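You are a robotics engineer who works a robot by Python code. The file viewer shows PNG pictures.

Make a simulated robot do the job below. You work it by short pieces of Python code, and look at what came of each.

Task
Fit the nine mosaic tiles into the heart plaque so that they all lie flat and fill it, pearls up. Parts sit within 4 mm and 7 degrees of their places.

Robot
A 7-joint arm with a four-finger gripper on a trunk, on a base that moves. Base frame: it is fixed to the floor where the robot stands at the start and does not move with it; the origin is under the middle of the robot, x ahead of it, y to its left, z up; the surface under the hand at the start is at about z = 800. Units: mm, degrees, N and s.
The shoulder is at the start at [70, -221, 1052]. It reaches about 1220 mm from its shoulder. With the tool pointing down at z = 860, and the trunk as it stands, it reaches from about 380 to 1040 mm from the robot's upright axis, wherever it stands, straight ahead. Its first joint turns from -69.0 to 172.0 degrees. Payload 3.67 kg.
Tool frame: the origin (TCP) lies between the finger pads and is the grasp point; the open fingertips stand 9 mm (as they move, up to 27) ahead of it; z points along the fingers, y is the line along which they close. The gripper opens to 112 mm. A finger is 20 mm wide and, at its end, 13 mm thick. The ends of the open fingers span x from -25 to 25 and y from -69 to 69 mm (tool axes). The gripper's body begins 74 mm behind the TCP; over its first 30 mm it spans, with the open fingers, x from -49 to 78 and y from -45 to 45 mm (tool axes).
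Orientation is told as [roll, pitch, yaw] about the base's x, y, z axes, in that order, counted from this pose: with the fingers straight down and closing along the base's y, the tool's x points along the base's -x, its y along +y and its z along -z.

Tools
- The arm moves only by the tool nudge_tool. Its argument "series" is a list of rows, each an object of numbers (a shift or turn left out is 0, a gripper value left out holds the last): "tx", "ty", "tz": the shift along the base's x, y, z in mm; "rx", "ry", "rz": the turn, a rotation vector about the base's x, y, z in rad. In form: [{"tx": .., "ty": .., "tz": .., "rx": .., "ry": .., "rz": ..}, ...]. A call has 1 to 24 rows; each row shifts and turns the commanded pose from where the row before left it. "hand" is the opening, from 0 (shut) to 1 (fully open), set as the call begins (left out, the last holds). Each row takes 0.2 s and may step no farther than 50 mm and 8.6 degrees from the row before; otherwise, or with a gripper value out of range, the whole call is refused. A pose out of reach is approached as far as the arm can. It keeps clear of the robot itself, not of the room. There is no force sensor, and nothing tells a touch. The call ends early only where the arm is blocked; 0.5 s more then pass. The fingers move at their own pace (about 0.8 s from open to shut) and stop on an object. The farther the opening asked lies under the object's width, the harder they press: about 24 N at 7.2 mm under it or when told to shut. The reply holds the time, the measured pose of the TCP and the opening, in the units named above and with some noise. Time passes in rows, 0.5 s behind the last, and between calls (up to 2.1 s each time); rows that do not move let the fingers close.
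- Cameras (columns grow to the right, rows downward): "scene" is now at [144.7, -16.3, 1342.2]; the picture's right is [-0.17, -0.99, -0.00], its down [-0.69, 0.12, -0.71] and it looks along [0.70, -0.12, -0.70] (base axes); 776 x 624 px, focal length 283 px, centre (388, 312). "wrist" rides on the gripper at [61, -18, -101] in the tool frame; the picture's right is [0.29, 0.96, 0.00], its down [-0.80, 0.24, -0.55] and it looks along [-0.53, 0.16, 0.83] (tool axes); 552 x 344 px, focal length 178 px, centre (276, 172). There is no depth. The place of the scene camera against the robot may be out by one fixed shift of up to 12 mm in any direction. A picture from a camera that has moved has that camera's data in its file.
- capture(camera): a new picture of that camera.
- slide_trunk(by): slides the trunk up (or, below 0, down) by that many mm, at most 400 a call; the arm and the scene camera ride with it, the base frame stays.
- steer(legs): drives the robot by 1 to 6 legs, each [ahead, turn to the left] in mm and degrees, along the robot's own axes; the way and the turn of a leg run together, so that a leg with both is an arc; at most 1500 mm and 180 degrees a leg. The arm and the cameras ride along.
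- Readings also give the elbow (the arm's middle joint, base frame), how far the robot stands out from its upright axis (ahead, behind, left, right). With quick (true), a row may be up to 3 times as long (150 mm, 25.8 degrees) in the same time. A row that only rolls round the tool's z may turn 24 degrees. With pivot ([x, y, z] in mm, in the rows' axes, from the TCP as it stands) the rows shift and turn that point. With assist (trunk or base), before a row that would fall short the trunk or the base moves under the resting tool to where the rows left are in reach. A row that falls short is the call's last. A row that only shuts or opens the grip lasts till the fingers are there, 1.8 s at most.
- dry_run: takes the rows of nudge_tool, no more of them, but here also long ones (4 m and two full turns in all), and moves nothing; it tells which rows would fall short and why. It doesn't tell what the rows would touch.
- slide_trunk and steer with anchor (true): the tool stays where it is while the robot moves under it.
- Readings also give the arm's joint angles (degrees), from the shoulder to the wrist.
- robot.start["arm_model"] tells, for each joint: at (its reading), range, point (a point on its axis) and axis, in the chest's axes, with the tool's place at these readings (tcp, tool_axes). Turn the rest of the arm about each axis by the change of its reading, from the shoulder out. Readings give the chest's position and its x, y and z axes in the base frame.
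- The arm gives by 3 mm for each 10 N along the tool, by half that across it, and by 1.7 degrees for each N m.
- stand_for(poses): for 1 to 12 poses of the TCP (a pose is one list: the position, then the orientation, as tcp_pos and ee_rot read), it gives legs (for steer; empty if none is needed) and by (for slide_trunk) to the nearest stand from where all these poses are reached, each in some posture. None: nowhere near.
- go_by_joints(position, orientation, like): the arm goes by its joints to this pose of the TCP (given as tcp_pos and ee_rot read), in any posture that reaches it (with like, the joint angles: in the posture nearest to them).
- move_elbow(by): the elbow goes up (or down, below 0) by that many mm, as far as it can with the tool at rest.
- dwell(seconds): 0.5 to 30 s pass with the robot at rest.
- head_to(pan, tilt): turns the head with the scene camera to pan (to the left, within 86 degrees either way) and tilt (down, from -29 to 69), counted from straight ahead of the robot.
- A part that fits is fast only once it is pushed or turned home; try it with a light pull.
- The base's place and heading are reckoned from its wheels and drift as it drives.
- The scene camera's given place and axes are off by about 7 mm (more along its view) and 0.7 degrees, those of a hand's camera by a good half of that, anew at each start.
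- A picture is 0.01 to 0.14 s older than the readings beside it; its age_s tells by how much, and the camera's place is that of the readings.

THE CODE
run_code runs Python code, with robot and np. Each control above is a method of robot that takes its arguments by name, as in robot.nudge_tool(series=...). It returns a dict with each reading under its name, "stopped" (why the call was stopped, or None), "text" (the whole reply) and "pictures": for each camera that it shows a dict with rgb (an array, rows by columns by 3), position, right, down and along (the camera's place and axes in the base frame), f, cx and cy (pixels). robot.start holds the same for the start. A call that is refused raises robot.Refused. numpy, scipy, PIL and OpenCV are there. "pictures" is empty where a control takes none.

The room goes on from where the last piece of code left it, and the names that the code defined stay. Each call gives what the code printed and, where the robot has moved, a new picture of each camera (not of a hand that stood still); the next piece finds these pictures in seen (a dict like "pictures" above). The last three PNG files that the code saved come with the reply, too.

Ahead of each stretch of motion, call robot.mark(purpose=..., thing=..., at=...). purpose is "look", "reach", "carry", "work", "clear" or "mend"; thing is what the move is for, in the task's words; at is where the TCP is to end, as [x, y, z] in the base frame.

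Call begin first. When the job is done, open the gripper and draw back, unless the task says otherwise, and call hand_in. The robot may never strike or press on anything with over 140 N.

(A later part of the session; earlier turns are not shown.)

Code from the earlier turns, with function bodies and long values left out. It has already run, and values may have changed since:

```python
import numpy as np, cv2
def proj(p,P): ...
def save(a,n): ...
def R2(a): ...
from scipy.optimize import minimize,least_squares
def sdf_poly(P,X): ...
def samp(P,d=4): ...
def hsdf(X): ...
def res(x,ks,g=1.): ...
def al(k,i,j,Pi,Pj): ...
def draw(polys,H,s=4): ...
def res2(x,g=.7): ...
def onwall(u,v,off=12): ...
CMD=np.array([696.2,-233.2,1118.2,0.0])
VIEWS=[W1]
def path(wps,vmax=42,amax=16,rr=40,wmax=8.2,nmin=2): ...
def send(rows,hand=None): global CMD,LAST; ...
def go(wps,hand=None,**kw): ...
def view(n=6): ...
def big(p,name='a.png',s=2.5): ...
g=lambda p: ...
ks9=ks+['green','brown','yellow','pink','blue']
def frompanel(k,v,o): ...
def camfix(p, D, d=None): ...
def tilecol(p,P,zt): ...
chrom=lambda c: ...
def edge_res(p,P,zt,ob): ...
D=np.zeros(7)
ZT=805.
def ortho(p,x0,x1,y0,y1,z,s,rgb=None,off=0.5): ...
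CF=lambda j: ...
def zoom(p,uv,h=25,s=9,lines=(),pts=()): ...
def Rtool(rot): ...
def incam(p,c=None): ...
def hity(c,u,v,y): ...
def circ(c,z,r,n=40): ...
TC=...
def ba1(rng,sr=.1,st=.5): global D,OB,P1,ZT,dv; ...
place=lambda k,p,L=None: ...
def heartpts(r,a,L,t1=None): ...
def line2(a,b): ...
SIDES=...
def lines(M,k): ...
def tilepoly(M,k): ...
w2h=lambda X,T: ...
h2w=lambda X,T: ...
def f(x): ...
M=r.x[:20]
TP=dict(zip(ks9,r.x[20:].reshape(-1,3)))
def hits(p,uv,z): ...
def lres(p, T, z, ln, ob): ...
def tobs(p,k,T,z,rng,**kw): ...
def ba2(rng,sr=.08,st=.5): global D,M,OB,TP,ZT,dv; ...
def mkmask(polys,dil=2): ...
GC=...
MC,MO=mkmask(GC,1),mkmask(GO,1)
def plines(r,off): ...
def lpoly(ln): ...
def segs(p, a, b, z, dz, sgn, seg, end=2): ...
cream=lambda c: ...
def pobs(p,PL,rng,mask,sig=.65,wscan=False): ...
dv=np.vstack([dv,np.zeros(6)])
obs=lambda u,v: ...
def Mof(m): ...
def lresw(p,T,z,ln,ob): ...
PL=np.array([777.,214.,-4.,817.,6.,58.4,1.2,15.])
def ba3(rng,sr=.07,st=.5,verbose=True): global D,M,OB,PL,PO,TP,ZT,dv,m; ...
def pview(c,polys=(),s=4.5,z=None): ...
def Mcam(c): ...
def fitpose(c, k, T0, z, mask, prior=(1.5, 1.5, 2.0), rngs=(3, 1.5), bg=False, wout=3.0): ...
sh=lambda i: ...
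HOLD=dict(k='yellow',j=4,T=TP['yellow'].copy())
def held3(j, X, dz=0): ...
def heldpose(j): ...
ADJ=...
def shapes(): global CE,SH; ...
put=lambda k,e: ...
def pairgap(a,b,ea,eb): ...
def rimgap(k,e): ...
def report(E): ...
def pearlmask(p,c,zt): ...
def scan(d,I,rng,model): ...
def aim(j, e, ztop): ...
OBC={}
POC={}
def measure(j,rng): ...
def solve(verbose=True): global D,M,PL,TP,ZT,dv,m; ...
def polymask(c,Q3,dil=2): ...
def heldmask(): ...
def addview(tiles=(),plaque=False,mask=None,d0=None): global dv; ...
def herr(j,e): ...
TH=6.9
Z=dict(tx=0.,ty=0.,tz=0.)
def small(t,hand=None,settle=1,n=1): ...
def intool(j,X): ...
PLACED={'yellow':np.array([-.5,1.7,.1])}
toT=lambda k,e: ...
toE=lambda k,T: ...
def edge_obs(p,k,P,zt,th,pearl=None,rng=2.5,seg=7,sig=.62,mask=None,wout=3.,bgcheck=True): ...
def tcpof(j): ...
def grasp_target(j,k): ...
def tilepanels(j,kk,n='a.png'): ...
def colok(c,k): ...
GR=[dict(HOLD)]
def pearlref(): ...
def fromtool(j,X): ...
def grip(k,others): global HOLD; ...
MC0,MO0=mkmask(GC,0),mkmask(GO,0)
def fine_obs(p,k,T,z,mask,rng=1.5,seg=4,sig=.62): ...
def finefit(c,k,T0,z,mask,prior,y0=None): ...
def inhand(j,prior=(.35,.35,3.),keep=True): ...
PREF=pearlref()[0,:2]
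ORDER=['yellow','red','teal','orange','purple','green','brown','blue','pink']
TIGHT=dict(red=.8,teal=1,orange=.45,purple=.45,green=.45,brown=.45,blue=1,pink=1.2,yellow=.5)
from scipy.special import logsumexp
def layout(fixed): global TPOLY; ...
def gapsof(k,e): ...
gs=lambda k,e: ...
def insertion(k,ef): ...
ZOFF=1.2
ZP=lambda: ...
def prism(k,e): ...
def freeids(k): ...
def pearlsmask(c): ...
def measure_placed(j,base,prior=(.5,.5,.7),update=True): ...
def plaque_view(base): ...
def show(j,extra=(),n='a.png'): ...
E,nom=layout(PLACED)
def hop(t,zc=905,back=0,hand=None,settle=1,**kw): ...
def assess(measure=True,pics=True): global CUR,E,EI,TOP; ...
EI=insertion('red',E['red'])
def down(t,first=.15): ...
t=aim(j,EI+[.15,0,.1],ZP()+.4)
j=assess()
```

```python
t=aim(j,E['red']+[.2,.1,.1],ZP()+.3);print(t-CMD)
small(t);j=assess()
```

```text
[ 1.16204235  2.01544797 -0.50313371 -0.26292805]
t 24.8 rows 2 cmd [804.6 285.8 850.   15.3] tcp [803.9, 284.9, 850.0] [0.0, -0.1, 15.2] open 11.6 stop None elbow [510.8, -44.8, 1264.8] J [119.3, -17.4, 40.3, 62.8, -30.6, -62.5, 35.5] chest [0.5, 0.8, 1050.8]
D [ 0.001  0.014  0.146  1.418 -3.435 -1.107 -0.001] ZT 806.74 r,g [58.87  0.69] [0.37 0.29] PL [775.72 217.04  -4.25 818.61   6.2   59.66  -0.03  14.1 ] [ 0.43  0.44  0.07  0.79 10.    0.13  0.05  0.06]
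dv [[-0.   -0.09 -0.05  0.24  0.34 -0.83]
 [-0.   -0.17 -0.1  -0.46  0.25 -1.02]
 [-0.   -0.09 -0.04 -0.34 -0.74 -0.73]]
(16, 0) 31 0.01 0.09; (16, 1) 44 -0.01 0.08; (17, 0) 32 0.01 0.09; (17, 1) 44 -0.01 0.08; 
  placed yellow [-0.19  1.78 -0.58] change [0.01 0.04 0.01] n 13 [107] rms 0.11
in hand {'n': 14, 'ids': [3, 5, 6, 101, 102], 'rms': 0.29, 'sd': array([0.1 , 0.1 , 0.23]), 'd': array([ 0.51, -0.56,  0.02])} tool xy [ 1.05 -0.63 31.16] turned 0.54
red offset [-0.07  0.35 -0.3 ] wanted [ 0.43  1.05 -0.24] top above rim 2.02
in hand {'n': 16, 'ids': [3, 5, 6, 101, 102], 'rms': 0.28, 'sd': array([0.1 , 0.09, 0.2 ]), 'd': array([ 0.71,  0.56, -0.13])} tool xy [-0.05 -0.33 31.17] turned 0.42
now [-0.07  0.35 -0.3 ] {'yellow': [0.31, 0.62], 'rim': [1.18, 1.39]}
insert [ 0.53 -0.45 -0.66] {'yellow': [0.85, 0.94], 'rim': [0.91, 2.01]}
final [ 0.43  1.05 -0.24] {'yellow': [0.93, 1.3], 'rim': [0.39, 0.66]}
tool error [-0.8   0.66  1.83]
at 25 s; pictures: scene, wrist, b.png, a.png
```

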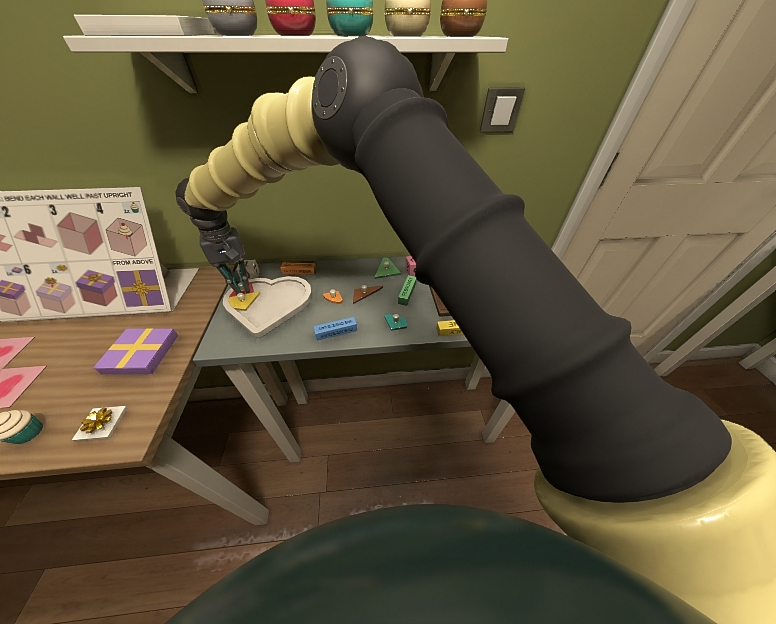

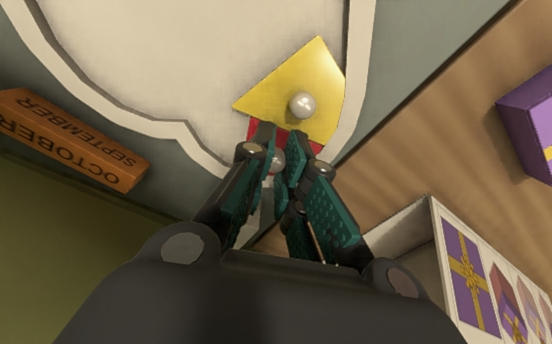

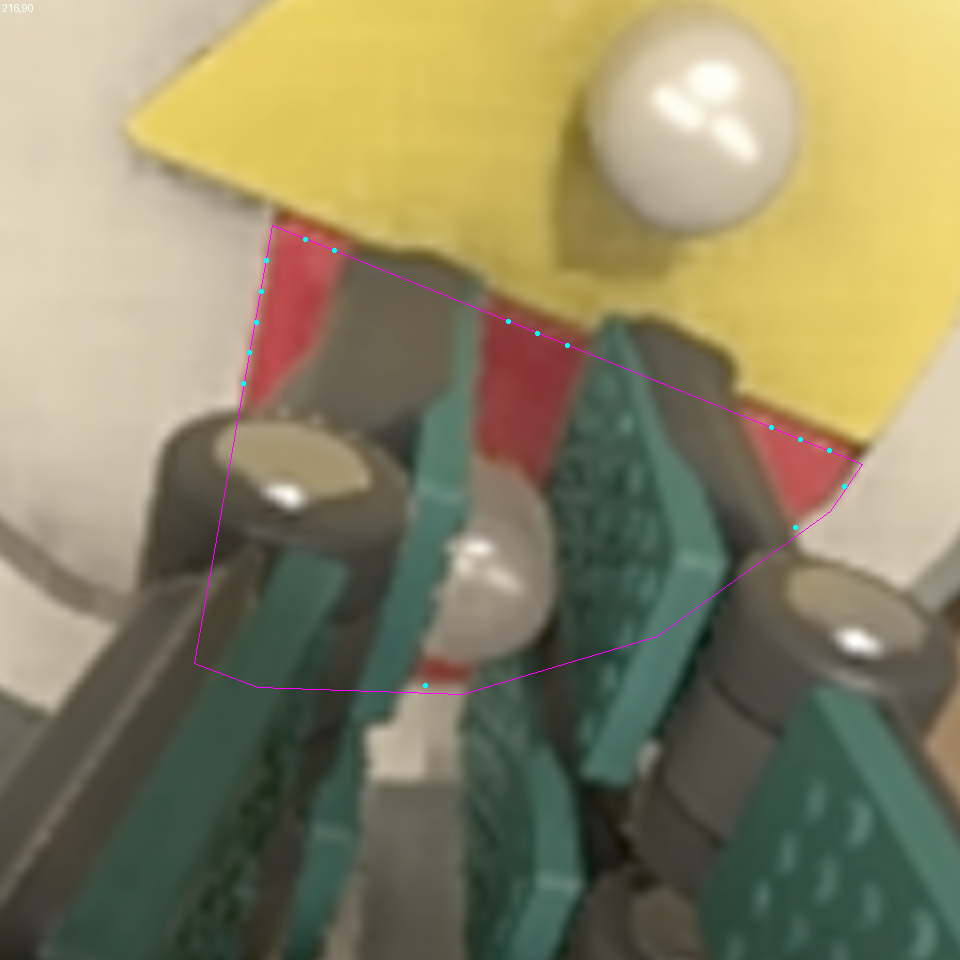

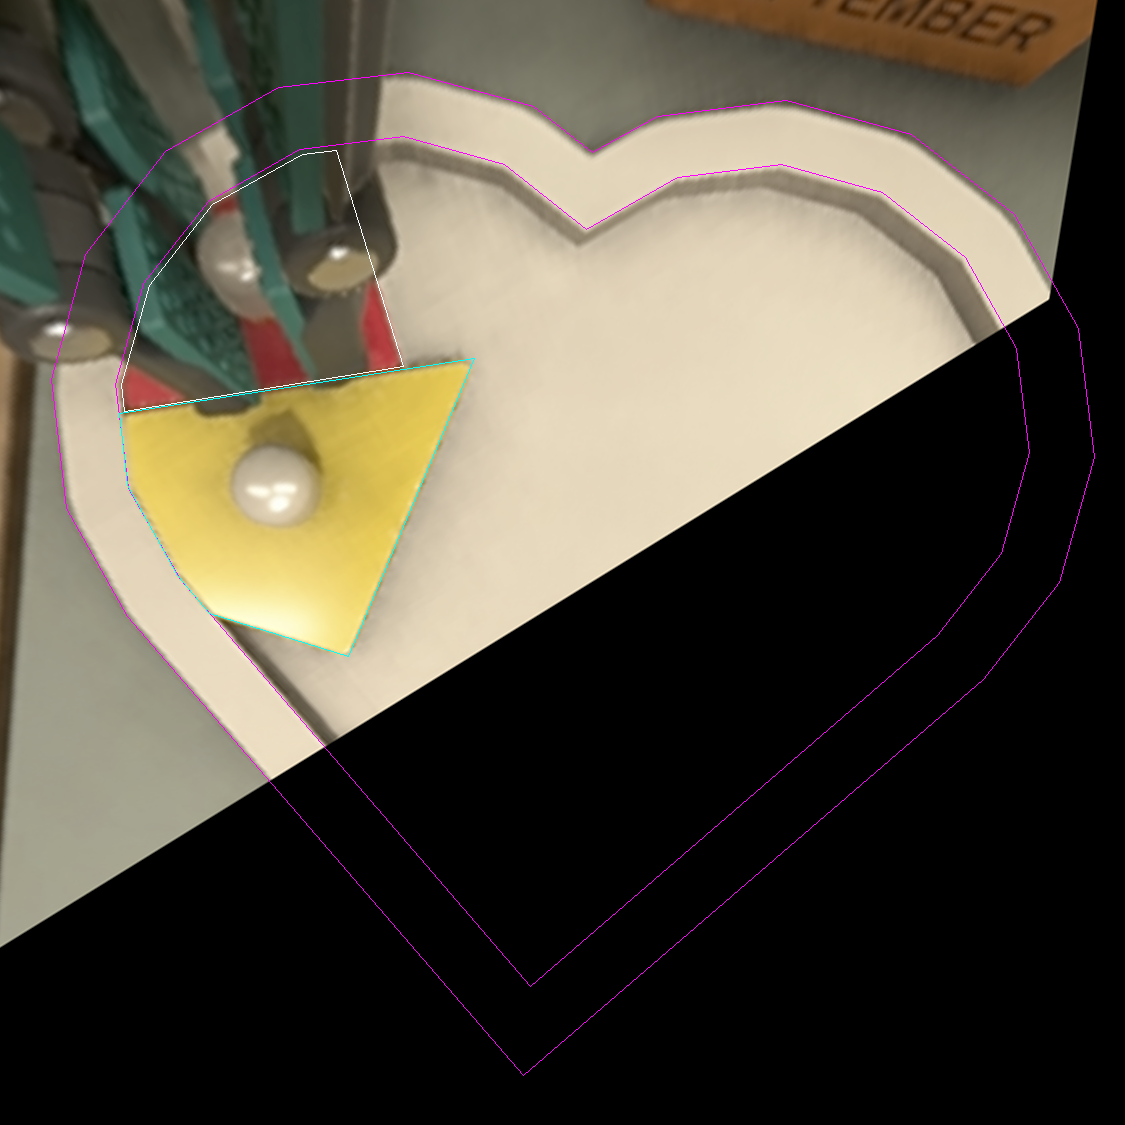

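```python
def release(k,e0,hand=.3):
    global HOLD
    GR.append(dict(HOLD));PLACED[k]=np.array(e0,float)
    robot.mark(purpose='clear',thing=k+' mosaic tile',at=[CMD[0],CMD[1],905])
    send([Z],hand=hand);j=plaque_view(MO|MC*0)
    return j
small(CMD+[.5,.55,.15,0],settle=0)
j=release('red',CUR+[.5,.6,0],hand=.33)
measure_placed(j,MO0);show(j)
```

```text
t 25.3 rows 1 cmd [805.1 286.4 850.1  15.3] tcp [804.3, 285.3, 850.0] [0.0, 0.0, 15.2] open 11.6 stop None elbow [511.0, -43.5, 1263.8] J [119.2, -17.4, 40.3, 62.5, -30.6, -62.6, 35.4] chest [0.4, 0.8, 1050.8]
t 25.9 rows 1 cmd [805.1 286.4 850.1  15.3] tcp [805.7, 287.0, 850.3] [0.0, 0.0, 15.2] open 37.0 stop None elbow [513.1, -43.3, 1264.8] J [119.1, -17.6, 40.3, 62.4, -30.6, -62.7, 35.4] chest [0.6, 0.8, 1050.7]
D [-0.019  0.003  0.15   1.441 -3.552 -1.182 -0.001] ZT 806.82 r,g [58.86  0.69] [0.38 0.29] PL [775.72 216.85  -4.24 818.78   6.2   59.65  -0.03  14.1 ] [ 0.41  0.42  0.07  0.79 10.    0.13  0.04  0.05]
dv [[-0.01 -0.16 -0.1  -0.35  0.12 -0.89]
 [-0.01 -0.08 -0.03 -0.24 -0.88 -0.62]
 [ 0.02 -0.15 -0.04 -0.44  0.52 -1.79]]
(17, 0) 32 0.01 0.08; (17, 1) 44 -0.01 0.08; (18, 0) 30 0.02 0.07; (18, 1) 43 -0.01 0.08; 
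  placed yellow [-0.19  1.78 -0.65] change [-0.   -0.   -0.06] n 15 [107] rms 0.08
at 26 s; pictures: scene, wrist, a.png
```

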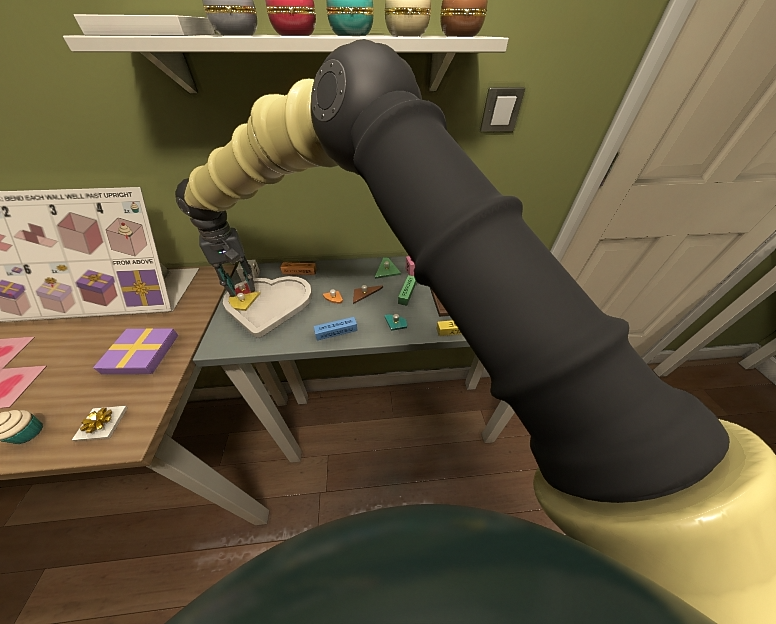

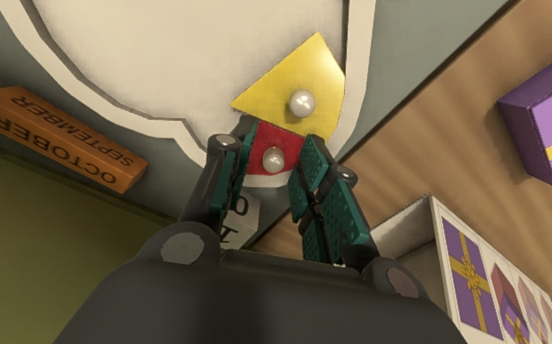

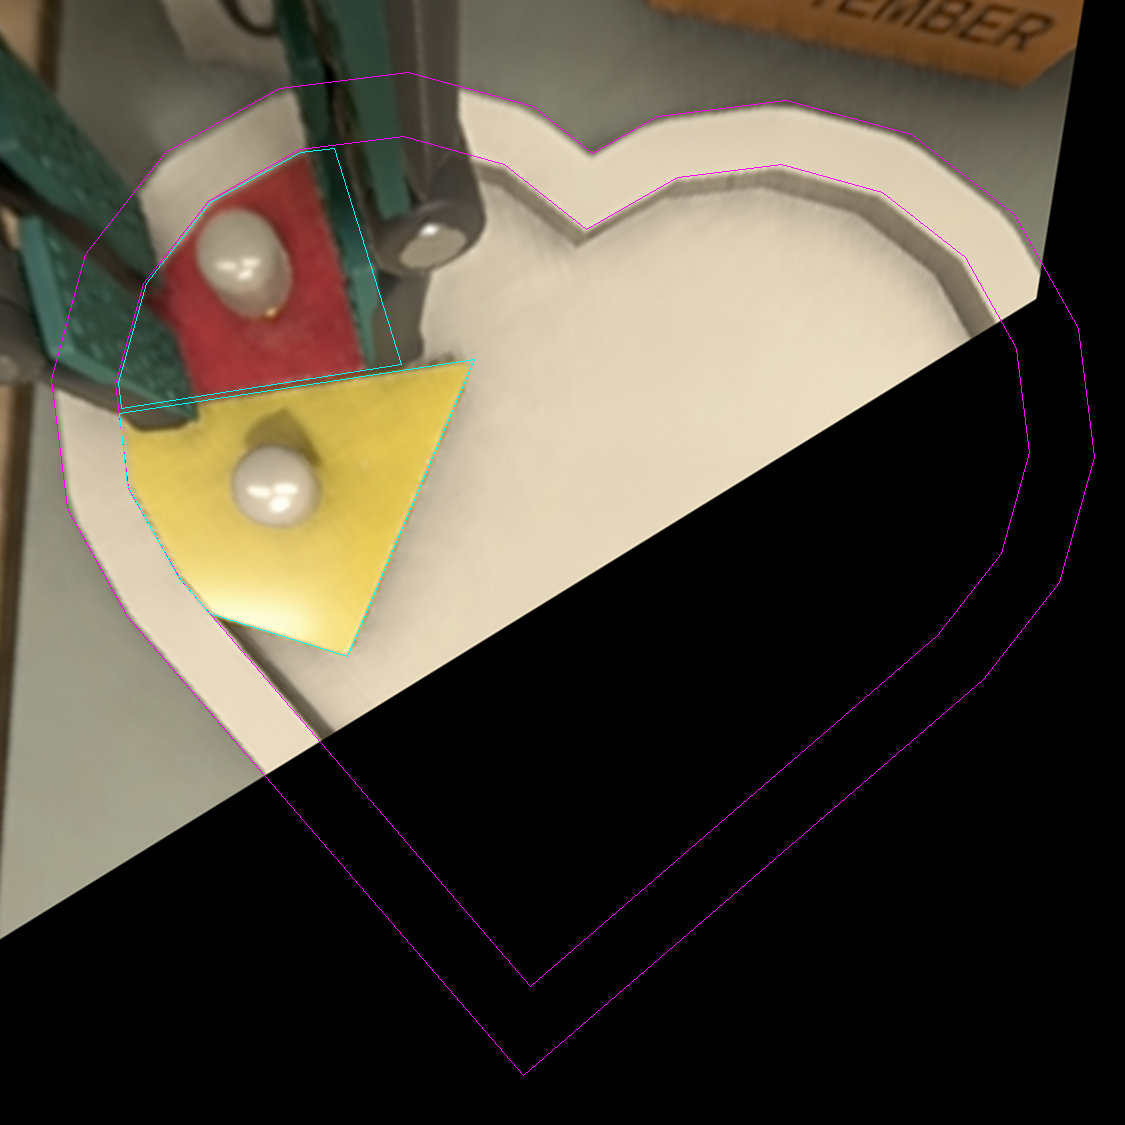

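```python
E,nom=layout(PLACED)
def clear(k,yaw,before,o=37):
    c=h2w(CE[k],PL[:3]);best=99
    for b in before:
        q=np.abs((h2w(CE[b],PL[:3])-c)@R2(yaw));best=min(best,np.hypot(max(q[0]-25,0),max(q[1]-o/2-14,0))-7.7)
    return best
Tc=camfix(TC,D);MCd=mkmask(GC,1)
def info(k,yaw):
    # yaw: the hand's angle when the tile is in the plaque
    P=(SH[k]-CE[k])@R2(PL[2]-yaw).T*[-1,1]+PREF;A=np.diag([1/.25**2,1/.25**2,1/1.5**2])
    for a,b in zip(P,np.roll(P,-1,0)):
        L=np.linalg.norm(b-a);t=(b-a)/L;n=np.array([t[1],-t[0]])
        for s in np.arange(3,L-2.5,3):
            X=a+t*s;uv=proj(Tc,[[*(X+n*d),31.5] for d in(-1.5,0,2)]).astype(int)
            if not MCd[uv[:,1],uv[:,0]].any() and np.hypot(*(uv[1]-[276,163]))>13:
                g=np.r_[n,(X[0]*n[1]-X[1]*n[0])/57.3];A+=np.outer(g,g)/.4**2
    return np.sqrt(np.linalg.inv(A)[2,2])
for i,k in enumerate(ORDER[2:],2):
    rot=(PL[2]-TP[k][2]+180)%360-180;print(k,'turn',round(rot),'at',np.round(h2w(CE[k],TP[k])))
    print('   '+' '.join(f'{y}:{clear(k,y,ORDER[:i]):.0f}/{info(k,y):.2f}' for y in range(-120,131,10)))
print(LAST['text'])
```

```text
teal turn 6 at [ 630. -108.]
   -120:2/0.46 -110:6/0.52 -100:10/0.55 -90:12/0.66 -80:13/0.55 -70:13/0.61 -60:11/0.63 -50:8/1.22 -40:3/1.10 -30:-2/0.83 -20:-1/0.58 -10:2/0.63 0:5/0.77 10:6/0.85 20:5/1.27 30:3/0.64 40:0/0.54 50:-3/0.54 60:2/0.76 70:6/0.81 80:10/1.00 90:12/1.46 100:13/1.14 110:13/1.06 120:11/1.31 130:8/1.04
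orange turn -131 at [751.  43.]
   -120:16/1.16 -110:20/0.90 -100:23/0.83 -90:24/1.08 -80:23/0.67 -70:20/0.57 -60:16/1.11 -50:11/0.98 -40:8/1.35 -30:9/1.43 -20:13/1.46 -10:15/1.38 0:16/1.27 10:15/1.15 20:13/1.11 30:9/0.67 40:8/0.54 50:11/0.54 60:16/0.52 70:20/0.67 80:23/0.70 90:24/0.63 100:23/0.50 110:20/0.52 120:16/0.62 130:11/0.62
purple turn -109 at [ 837. -290.]
   -120:13/1.22 -110:12/0.54 -100:11/0.52 -90:8/0.67 -80:4/0.65 -70:-1/0.41 -60:-2/0.41 -50:2/0.42 -40:4/0.44 -30:5/0.39 -20:5/0.41 -10:3/0.44 0:0/0.50 10:-3/0.45 20:0/0.47 30:5/0.49 40:9/0.50 50:12/0.51 60:13/0.51 70:12/0.51 80:11/0.50 90:8/0.51 100:4/0.43 110:-1/0.41 120:-2/0.59 130:2/0.72
green turn -93 at [ 857. -123.]
   -120:5/0.15 -110:2/0.17 -100:-2/0.15 -90:1/0.14 -80:6/0.16 -70:10/0.16 -60:9/0.17 -50:6/0.16 -40:5/0.16 -30:10/0.15 -20:9/0.15 -10:5/0.15 0:0/0.15 10:-2/0.15 20:2/0.13 30:5/0.13 40:6/0.16 50:6/0.28 60:5/0.30 70:2/0.31 80:-2/0.35 90:1/0.14 100:6/0.13 110:10/0.13 120:9/0.12 130:6/0.12
brown turn 10 at [755. -42.]
   -120:4/0.29 -110:7/0.28 -100:8/0.27 -90:9/0.24 -80:7/0.18 -70:4/0.14 -60:1/0.19 -50:2/0.28 -40:7/0.35 -30:11/0.36 -20:14/0.36 -10:16/0.13 0:16/0.12 10:15/0.12 20:12/0.12 30:8/0.12 40:2/0.12 50:0/0.19 60:4/0.25 70:7/0.25 80:8/0.26 90:9/0.26 100:7/0.27 110:4/0.27 120:1/0.25 130:2/0.22
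blue turn 155 at [ 808. -505.]
   -120:14/0.24 -110:18/0.24 -100:23/0.17 -90:27/0.17 -80:29/0.16 -70:29/0.12 -60:28/0.12 -50:24/0.13 -40:19/0.13 -30:15/0.18 -20:14/0.45 -10:16/0.44 0:20/0.40 10:22/0.37 20:22/0.34 30:20/0.28 40:17/0.17 50:14/0.14 60:14/0.26 70:18/0.34 80:23/0.36 90:27/0.37 100:29/0.49 110:29/0.16 120:28/0.15 130:24/0.14
pink turn 67 at [ 585. -479.]
   -120:10/0.24 -110:14/0.25 -100:15/0.26 -90:14/0.31 -80:11/0.29 -70:7/0.30 -60:2/0.27 -50:-1/0.26 -40:3/0.22 -30:6/0.22 -20:7/0.26 -10:8/0.28 0:6/0.24 10:4/0.25 20:-0/0.30 30:1/0.29 40:6/0.21 50:7/0.22 60:10/0.20 70:14/0.19 80:15/0.20 90:14/0.19 100:11/0.19 110:7/0.23 120:2/0.38 130:-1/0.39
time: 25.9
tcp_pos: [805.7, 287.0, 850.3]
ee_rot: [0.0, 0.0, 15.2]
opening: 37.0
joint angles: [119.1, -17.6, 40.3, 62.4, -30.6, -62.7, 35.4]
elbow: [513.1, -43.3, 1264.8]
joints allow a turn about the tool's z of: [50.0, -220.0]
trunk travel left (down, up): [-500.0, 340.0]
robot x, y, heading: [-0.9, -2.5, -0.1]
stands out: [871.0, 280.0, 353.0, 306.0]
chest position: [0.6, 0.8, 1050.7]
chest axes: [[1.0, 0.0001, -0.0001], [-0.0001, 1.0, 0.0001], [0.0001, -0.0001, 1.0]]
head pan, tilt: [-9.6, 44.7]
at 26 s; pictures: none, as the robot has not moved
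```

```python
c=h2w(CE['teal'],TP['teal'])
robot.mark(purpose='reach',thing='teal mosaic tile',at=[*c,837.5])
a=CMD.copy();r=go([(a[0],a[1],905,a[3]),(c[0]+30,c[1]+52,888,-4)],rr=45)
view();j=addview(tiles=['teal','brown','orange'],mask=MO)
tilepanels(j,['teal','brown'],'b.png');print(c,h2w(CE['teal'],TP['teal']),tcpof(j)-CMD[:3])
```

```text
t 28.8 rows 13 cmd [660.  -56.1 888.   -4. ] tcp [660.2, -56.3, 887.3] [0.1, -0.1, -3.7] open 37.0 stop None elbow [403.8, -282.5, 1450.5] J [143.7, 8.5, 26.8, 112.8, -34.3, -41.5, 48.6] chest [-0.0, -0.9, 1050.9]
D [-0.02   0.006  0.151  1.427 -3.6   -1.215 -0.001] ZT 806.75 r,g [58.82  0.66] [0.36 0.28] PL [775.71 216.8   -4.24 818.75   6.2   59.65  -0.03  14.1 ] [ 0.39  0.41  0.07  0.78 10.    0.13  0.04  0.05]
dv [[-0.01 -0.08 -0.03 -0.21 -0.89 -0.62]
 [ 0.02 -0.16 -0.04 -0.42  0.52 -1.8 ]
 [ 0.    0.01  0.01 -0.14 -0.03  0.59]]
(19, 'teal') 18 -0.01 0.08; (19, 'brown') 7 0.01 0.05; (18, 0) 30 0.02 0.07; (18, 1) 43 -0.01 0.08; 
[ 629.9997702  -108.12788777] [ 629.99764644 -108.13928509] [0.39779282 0.61036869 1.79445432]
at 29 s; pictures: scene, wrist, b.png
```

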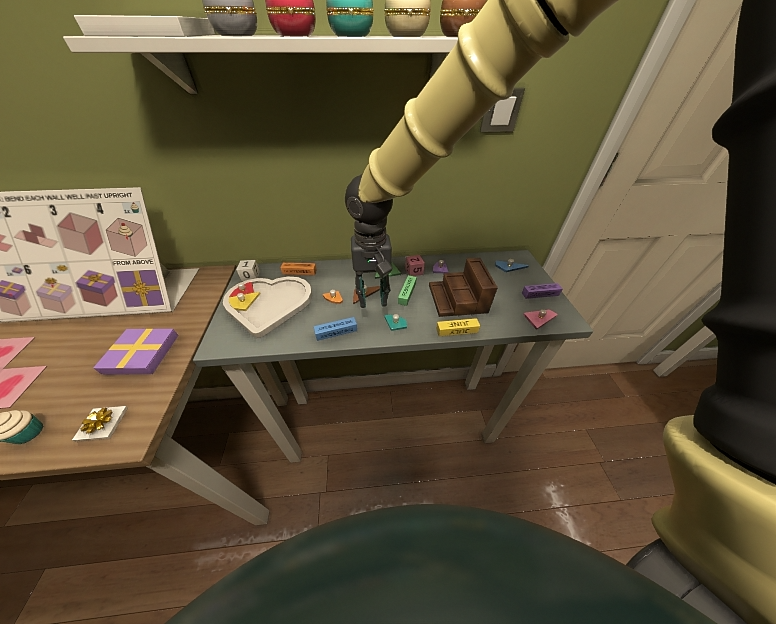

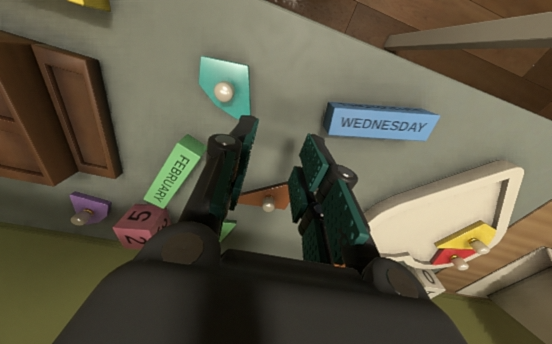

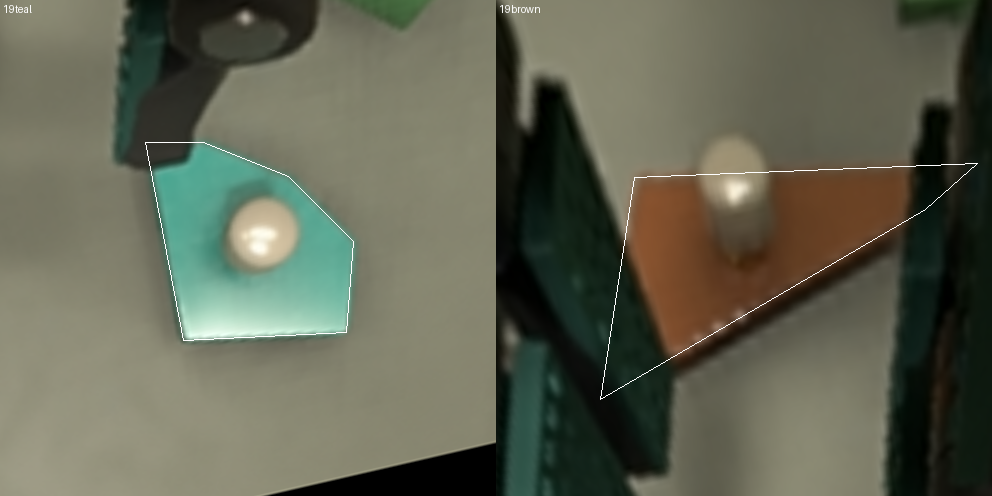

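```python
def updref():
    global PREF
    g=GR[0];T,i=fitpose(CF(g['j']),g['k'],g['T'],ZT,MC,rngs=(3,1.5));g['T']=T;PREF=intool(g['j'],np.r_[h2w(CE[g['k']],T),ZT])[:2];return PREF
_solve=solve
def solve(verbose=True):
    _solve(verbose)
    if verbose:updref()
updref()
ontable=lambda:[k for k in ks9 if k not in PLACED]
def placedmask(c):
    mk=pearlsmask(c)
    for k,e in PLACED.items():mk=mk|polymask(c,prism(k,e),2)
    return mk
def table_view(base,skip=(),d0=None):
    view();c=camfix(VIEWS[-1],D);return addview(tiles=[k for k in ontable() if k not in skip],plaque=False,mask=base,d0=d0)
def gtarget(j,k,w=.5):
    c=h2w(CE[k],TP[k]);cm=VIEWS[j]['cmd'];err=tcpof(j)-cm[:3]
    return np.r_[c-R2(cm[3])@(PREF*[-1,1])-w*err[:2],ZT+31.3-.7*err[2],cm[3]]
def centring(j,k):
    q=intool(j,np.r_[h2w(CE[k],TP[k]),ZT]);d=R2(CMD[3])@((q[:2]-PREF)*[-1,1]);print('pearl off centre (base)',np.round(d,2),'tile below tcp',round(q[2],2));return d
def grip(k):
    global HOLD
    j0=len(dv)-1;send([Z],hand=0.);W=h2w(SH[k],TP[k])
    j=table_view(MC|polymask(CF(j0),np.c_[W,np.full(len(W),ZT)],4),skip=[k],d0=dv[j0].copy())
    HOLD=dict(k=k,j=j,T=TP[k].copy());save(inhand(j,prior=(.3,.3,1.5)),'a.png');print('camera moved',np.round(CF(j)['position']-CF(j0)['position'],2));return j
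t=gtarget(j,'teal');print(t)
r=go([(t[0],t[1],872,t[3]),t],vmax=28,amax=9,rr=25)
j=table_view(MO);d=centring(j,'teal')
```

```text
[ 630.92990287 -108.0574742   836.79653904   -4.        ]
t 30.5 rows 6 cmd [ 630.9 -108.1  836.8   -4. ] tcp [632.3, -107.7, 837.2] [0.0, 0.0, -3.7] open 37.0 stop None elbow [407.2, -299.4, 1440.5] J [142.8, 9.9, 21.2, 118.9, -38.4, -33.9, 48.8] chest [0.1, -0.7, 1051.4]
D [-0.019  0.004  0.155  1.419 -3.542 -1.175 -0.001] ZT 806.68 r,g [58.84  0.67] [0.36 0.28] PL [775.73 216.86  -4.25 818.74   6.2   59.66  -0.03  14.1 ] [ 0.39  0.4   0.07  0.78 10.    0.13  0.04  0.05]
dv [[ 0.02 -0.16 -0.04 -0.46  0.55 -1.79]
 [ 0.    0.01  0.01 -0.23  0.01  0.57]
 [ 0.01 -0.02 -0.01  0.5  -0.02  0.15]]
(19, 'teal') 18 -0.01 0.08; (19, 'brown') 7 0.01 0.05; (20, 'teal') 5 0.0 0.06; (20, 'purple') 6 -0.0 0.08; 
pearl off centre (base) [-1.07 -1.27] tile below tcp 31.69
at 30 s; pictures: scene, wrist
```

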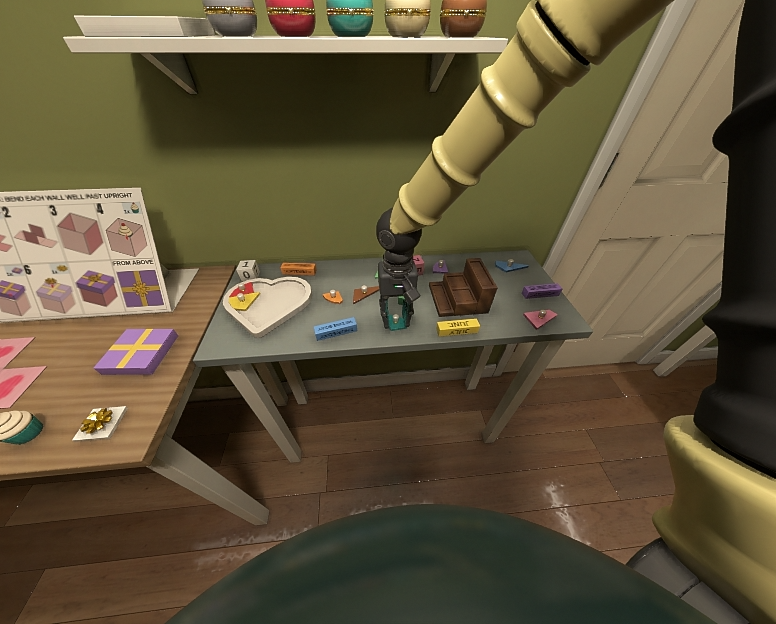

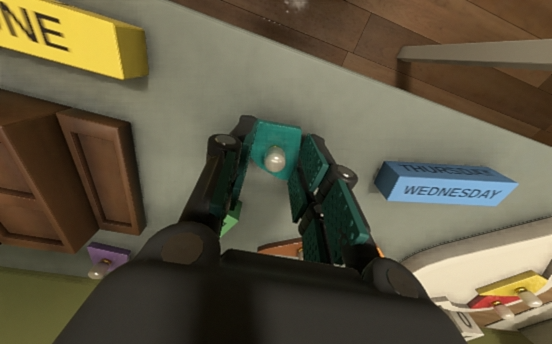

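```python
small(CMD+[d[0],d[1],0,0],settle=0);j=table_view(MO);d=centring(j,'teal')
j=grip('teal')
```

```text
t 31.1 rows 1 cmd [ 629.9 -109.3  836.8   -4. ] tcp [629.1, -109.6, 837.4] [0.0, 0.0, -3.7] open 37.0 stop None elbow [410.3, -299.2, 1443.5] J [142.9, 9.9, 21.0, 119.2, -38.5, -33.7, 48.8] chest [-0.0, -0.7, 1051.4]
D [-0.016  0.011  0.154  1.442 -3.552 -1.182 -0.001] ZT 806.73 r,g [58.83  0.67] [0.36 0.28] PL [775.7  216.86  -4.24 818.74   6.2   59.66  -0.02  14.1 ] [ 0.39  0.4   0.06  0.78 10.    0.13  0.04  0.05]
dv [[-0.    0.01  0.01 -0.22 -0.04  0.62]
 [ 0.01 -0.02 -0.02  0.51 -0.05  0.2 ]
 [ 0.03  0.02  0.02 -0.03  0.16 -0.23]]
(20, 'teal') 5 0.0 0.06; (20, 'purple') 6 -0.0 0.08; (21, 'teal') 6 -0.0 0.09; (21, 'purple') 7 -0.01 0.11; 
pearl off centre (base) [0.7  0.43] tile below tcp 30.99
t 31.9 rows 1 cmd [ 629.9 -109.3  836.8   -4. ] tcp [629.3, -109.9, 837.1] [0.0, 0.0, -4.2] open 12.2 stop None elbow [410.3, -299.2, 1443.5] J [142.9, 9.9, 20.9, 119.2, -38.3, -33.6, 49.1] chest [-0.0, -0.7, 1051.4]
D [-0.016  0.019  0.148  1.476 -3.54  -1.173 -0.001] ZT 806.74 r,g [58.83  0.67] [0.36 0.28] PL [775.67 216.9   -4.24 818.72   6.2   59.67  -0.02  14.11] [ 0.39  0.39  0.06  0.78 10.    0.13  0.04  0.05]
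dv [[ 0.01 -0.02 -0.02  0.49 -0.1   0.22]
 [ 0.03  0.02  0.01 -0.05  0.11 -0.21]
 [ 0.03  0.    0.03  0.16  0.31 -0.09]]
(21, 'teal') 6 -0.0 0.09; (21, 'purple') 7 -0.01 0.11; (22, 'purple') 6 0.01 0.04; 
in hand {'n': 8, 'ids': [100, 101], 'rms': 0.11, 'sd': array([0.13, 0.14, 0.52]), 'd': array([-0.49, -0.11, -0.54])} tool xy [ 1.54 -0.51 30.33] turned -0.54
camera moved [-0.08 -0.38 -0.68]
at 32 s; pictures: scene, wrist, a.png
```

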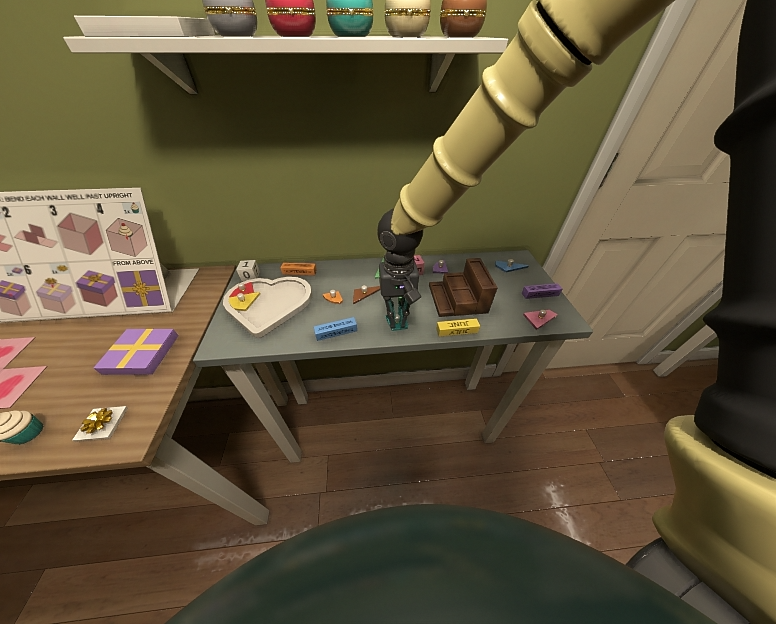

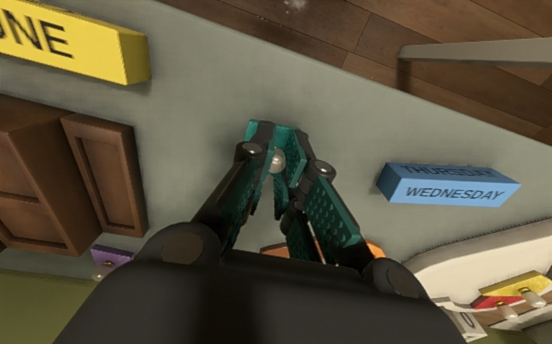

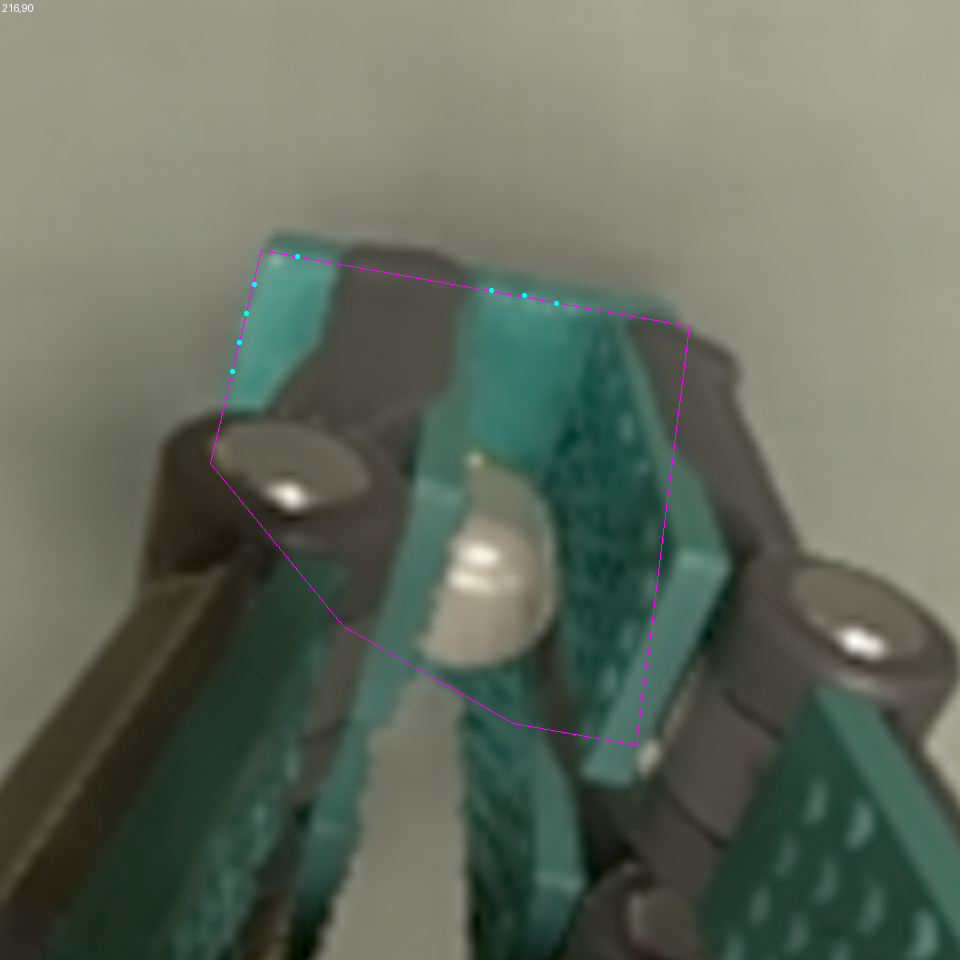

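```python
E,nom=layout(PLACED);EI=insertion('teal',E['teal']);t=aim(j,EI,PL[3]+TH+4);print(t)
robot.mark(purpose='carry',thing='teal mosaic tile',at=[t[0],t[1],850])
a=CMD.copy();r=go([(a[0],a[1],895,a[3]),(t[0]-18,t[1]-62,892,t[3])],rr=45)
j=plaque_view(MC|heldmask());measure_placed(j,MC|heldmask(),prior=(.6,.6,.7));show(j)
E,nom=layout(PLACED);report(E);EI=insertion('teal',E['teal']);print(EI,gs('teal',EI))
```

```text
[813.16876935 240.92216794 859.6690827    2.92835781]
t 35.0 rows 12 cmd [795.2 178.9 892.    2.9] tcp [795.5, 180.9, 892.3] [-0.1, 0.1, 3.1] open 12.2 stop None elbow [493.6, -119.9, 1335.6] J [127.2, -8.7, 38.1, 76.4, -29.6, -58.5, 44.5] chest [0.2, -0.6, 1052.0]
D [-0.021  0.022  0.164  1.305 -3.599 -1.214 -0.   ] ZT 806.68 r,g [58.82  0.65] [0.36 0.28] PL [775.82 216.88  -4.26 818.66   6.2   59.64  -0.02  14.12] [ 0.39  0.39  0.06  0.78 10.    0.12  0.04  0.05]
dv [[ 0.03  0.02  0.02 -0.01  0.14 -0.19]
 [ 0.03  0.    0.04  0.19  0.34 -0.07]
 [ 0.04  0.05  0.02 -0.75 -1.22  0.3 ]]
(22, 'purple') 6 0.01 0.04; (23, 0) 29 -0.11 0.1; (23, 1) 39 0.14 0.25; 
  placed yellow [-0.32  1.27 -0.56] change [-0.13 -0.5   0.09] n 9 [107] rms 0.04
teal|red [1.2 1.3]; teal|yellow [1.3 1.5]; teal|pink [1.5 1.5]; teal|orange [1.5 1.5]; teal|green [2.1 2.1]; red|yellow [1.1 1.4]; yellow|pink [2.1 1.7]; yellow|blue [1.4 1.1]; pink|blue [1.6 1.3]; pink|green [1.9 1.6]; pink|brown [2.1 2. ]; blue|brown [2.1 2.1]; brown|green [0.8 0.9]; green|purple [0.9 0.9]; green|orange [0.9 1. ]; orange|purple [1.1 1. ]
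rim {'yellow': 0.32, 'red': 0.49, 'teal': 0.67, 'orange': 0.55, 'purple': 0.55, 'green': 0.51, 'brown': 0.47, 'blue': 0.58}
[-0.16850472  0.2667655  -0.27353454] {'red': [1.08, 1.1], 'yellow': [0.93, 1.01], 'rim': [1.05, 1.28]}
at 35 s; pictures: scene, wrist, a.png
```

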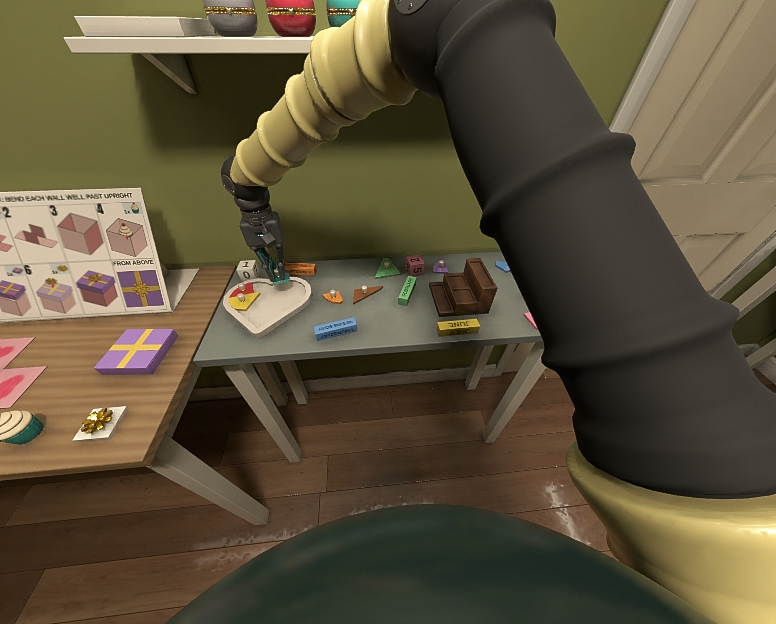

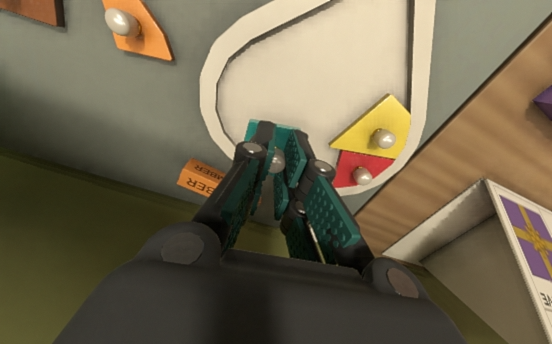

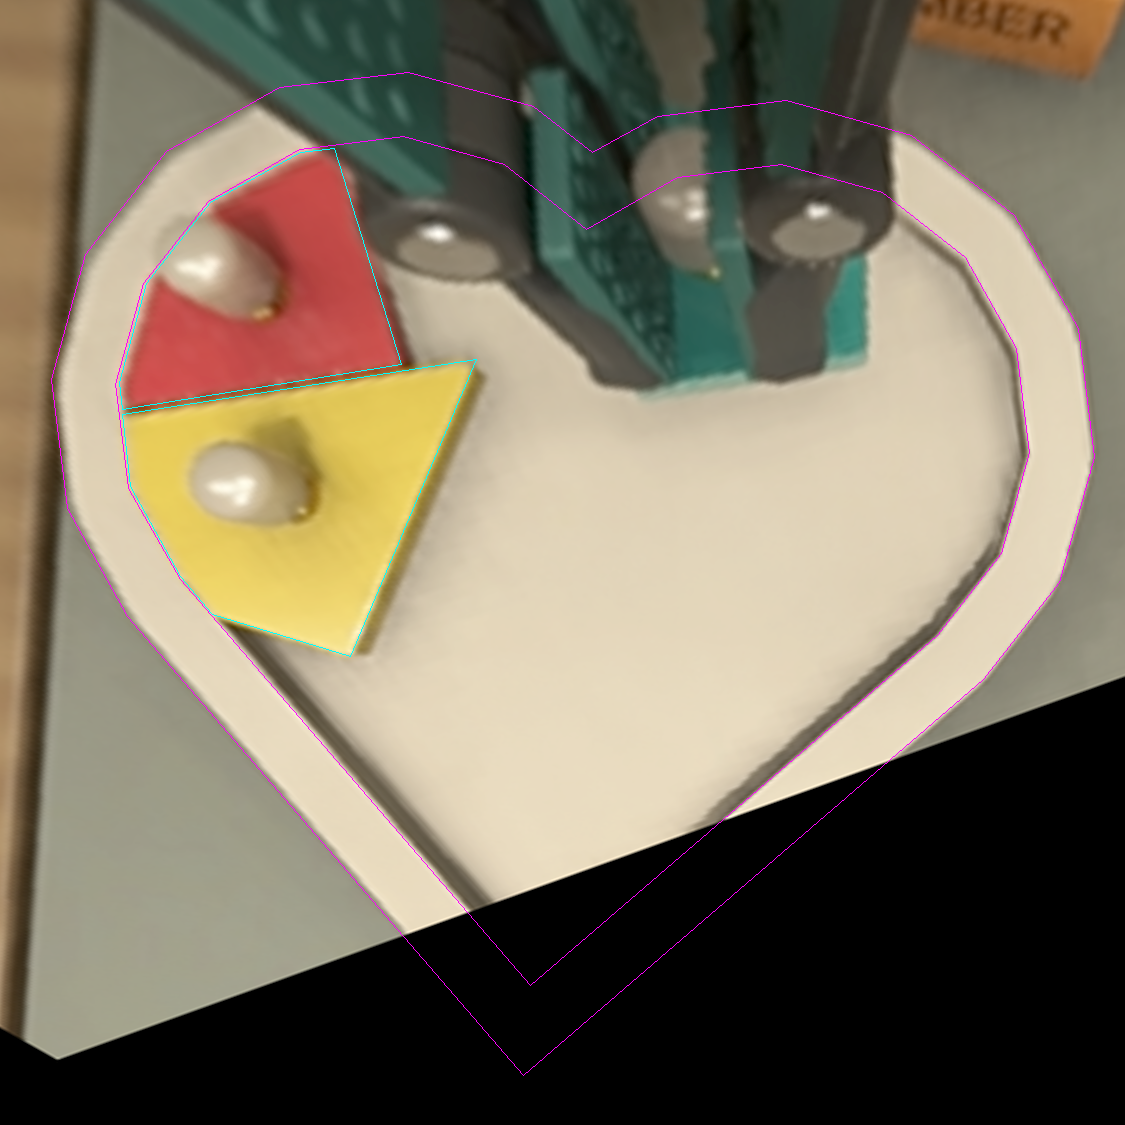

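```python
def measure_placed(j,base,prior=(.5,.5,.7),update=True,only=None):
    c=CF(j);pm=pearlsmask(c);tm={k:polymask(c,prism(k,e)[:len(SH[k])],1) for k,e in PLACED.items()};pts=[]
    for k in (only or list(PLACED)):
        mk=base|pm
        for o in PLACED:
            if o!=k:mk=mk|tm[o]
        ln=lines(M,k);e0=PLACED[k].copy();e=e0.copy();fi=freeids(k)
        for rng in(2.5,1.5):
            o=fine_obs(c,k,toT(k,e),ZP(),mk,rng,seg=5);o=o[np.isin(o[:,0],fi)]
            if len(o)<3:break
            r=least_squares(lambda e:np.r_[lres(c,toT(k,e),ZP(),ln,o)/.35,(e-e0)/prior],e,loss='soft_l1');e=r.x
        if len(o)>=3:
            print('  placed',k,np.round(e,2),'change',np.round(e-e0,2),'n',len(o),sorted(set(o[:,0].astype(int).tolist())),'rms',round(np.std(r.fun[:-3])*.35,2));pts+=o[:,1:3].tolist()
            if update:PLACED[k]=e
    return pts
def heldmask(dil=2):
    c=CF(HOLD['j']);W=h2w(SH[HOLD['k']],HOLD['T']);return polymask(c,np.vstack([np.c_[W,np.full(len(W),z)] for z in(ZT,ZT-TH)]),dil)
pts=measure_placed(j,MC0|heldmask(1),update=False)
def outl(c,k,e,z=None): W=h2w(put(k,e),PL[:3]);W=np.vstack([W,W[:1]]);return proj(c,np.c_[W,np.full(len(W),ZP() if z is None else z)])
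c=CF(j);save(zoom(c,(368,145),h=55,s=11,pts=pts),'a.png')
print(np.round(lres(c,PL[:3],PL[3],plines(PL[5],PL[7]),POC[j][1]),1),POC[j][1][:,0])
```

```text
placed yellow [-0.52  1.28 -0.42] change [-0.2   0.01  0.14] n 22 [101, 106, 107] rms 0.1
  placed red [ 0.4   1.02 -0.31] change [-0.03  0.07 -0.02] n 3 [102] rms 0.04
[-0.1 -0.1 -0.1  0.3 -0.1  0.   0.3  0.   0.1  0.   0.1  0.  -0.  -0.   0.   0.  -0.  -0.1  0.  -0.  -0.1 -0.1  0.9  0.8  0.8  0.6  0.6  0.6  0.3  0.3  0.3  0.   0.1  0.1  0.1  0.   0.   0.   0. ] [ 3.  4.  4.  5.  5.  6.  6.  7.  7.  8.  8.  8.  8.  8.  8.  8.  8.  8.  8.  8.  8.  8.  9.  9.  9. 10. 10. 10. 11. 11. 11. 12. 12. 12. 13. 13. 13. 14. 14.]
at 35 s; pictures: a.png
```

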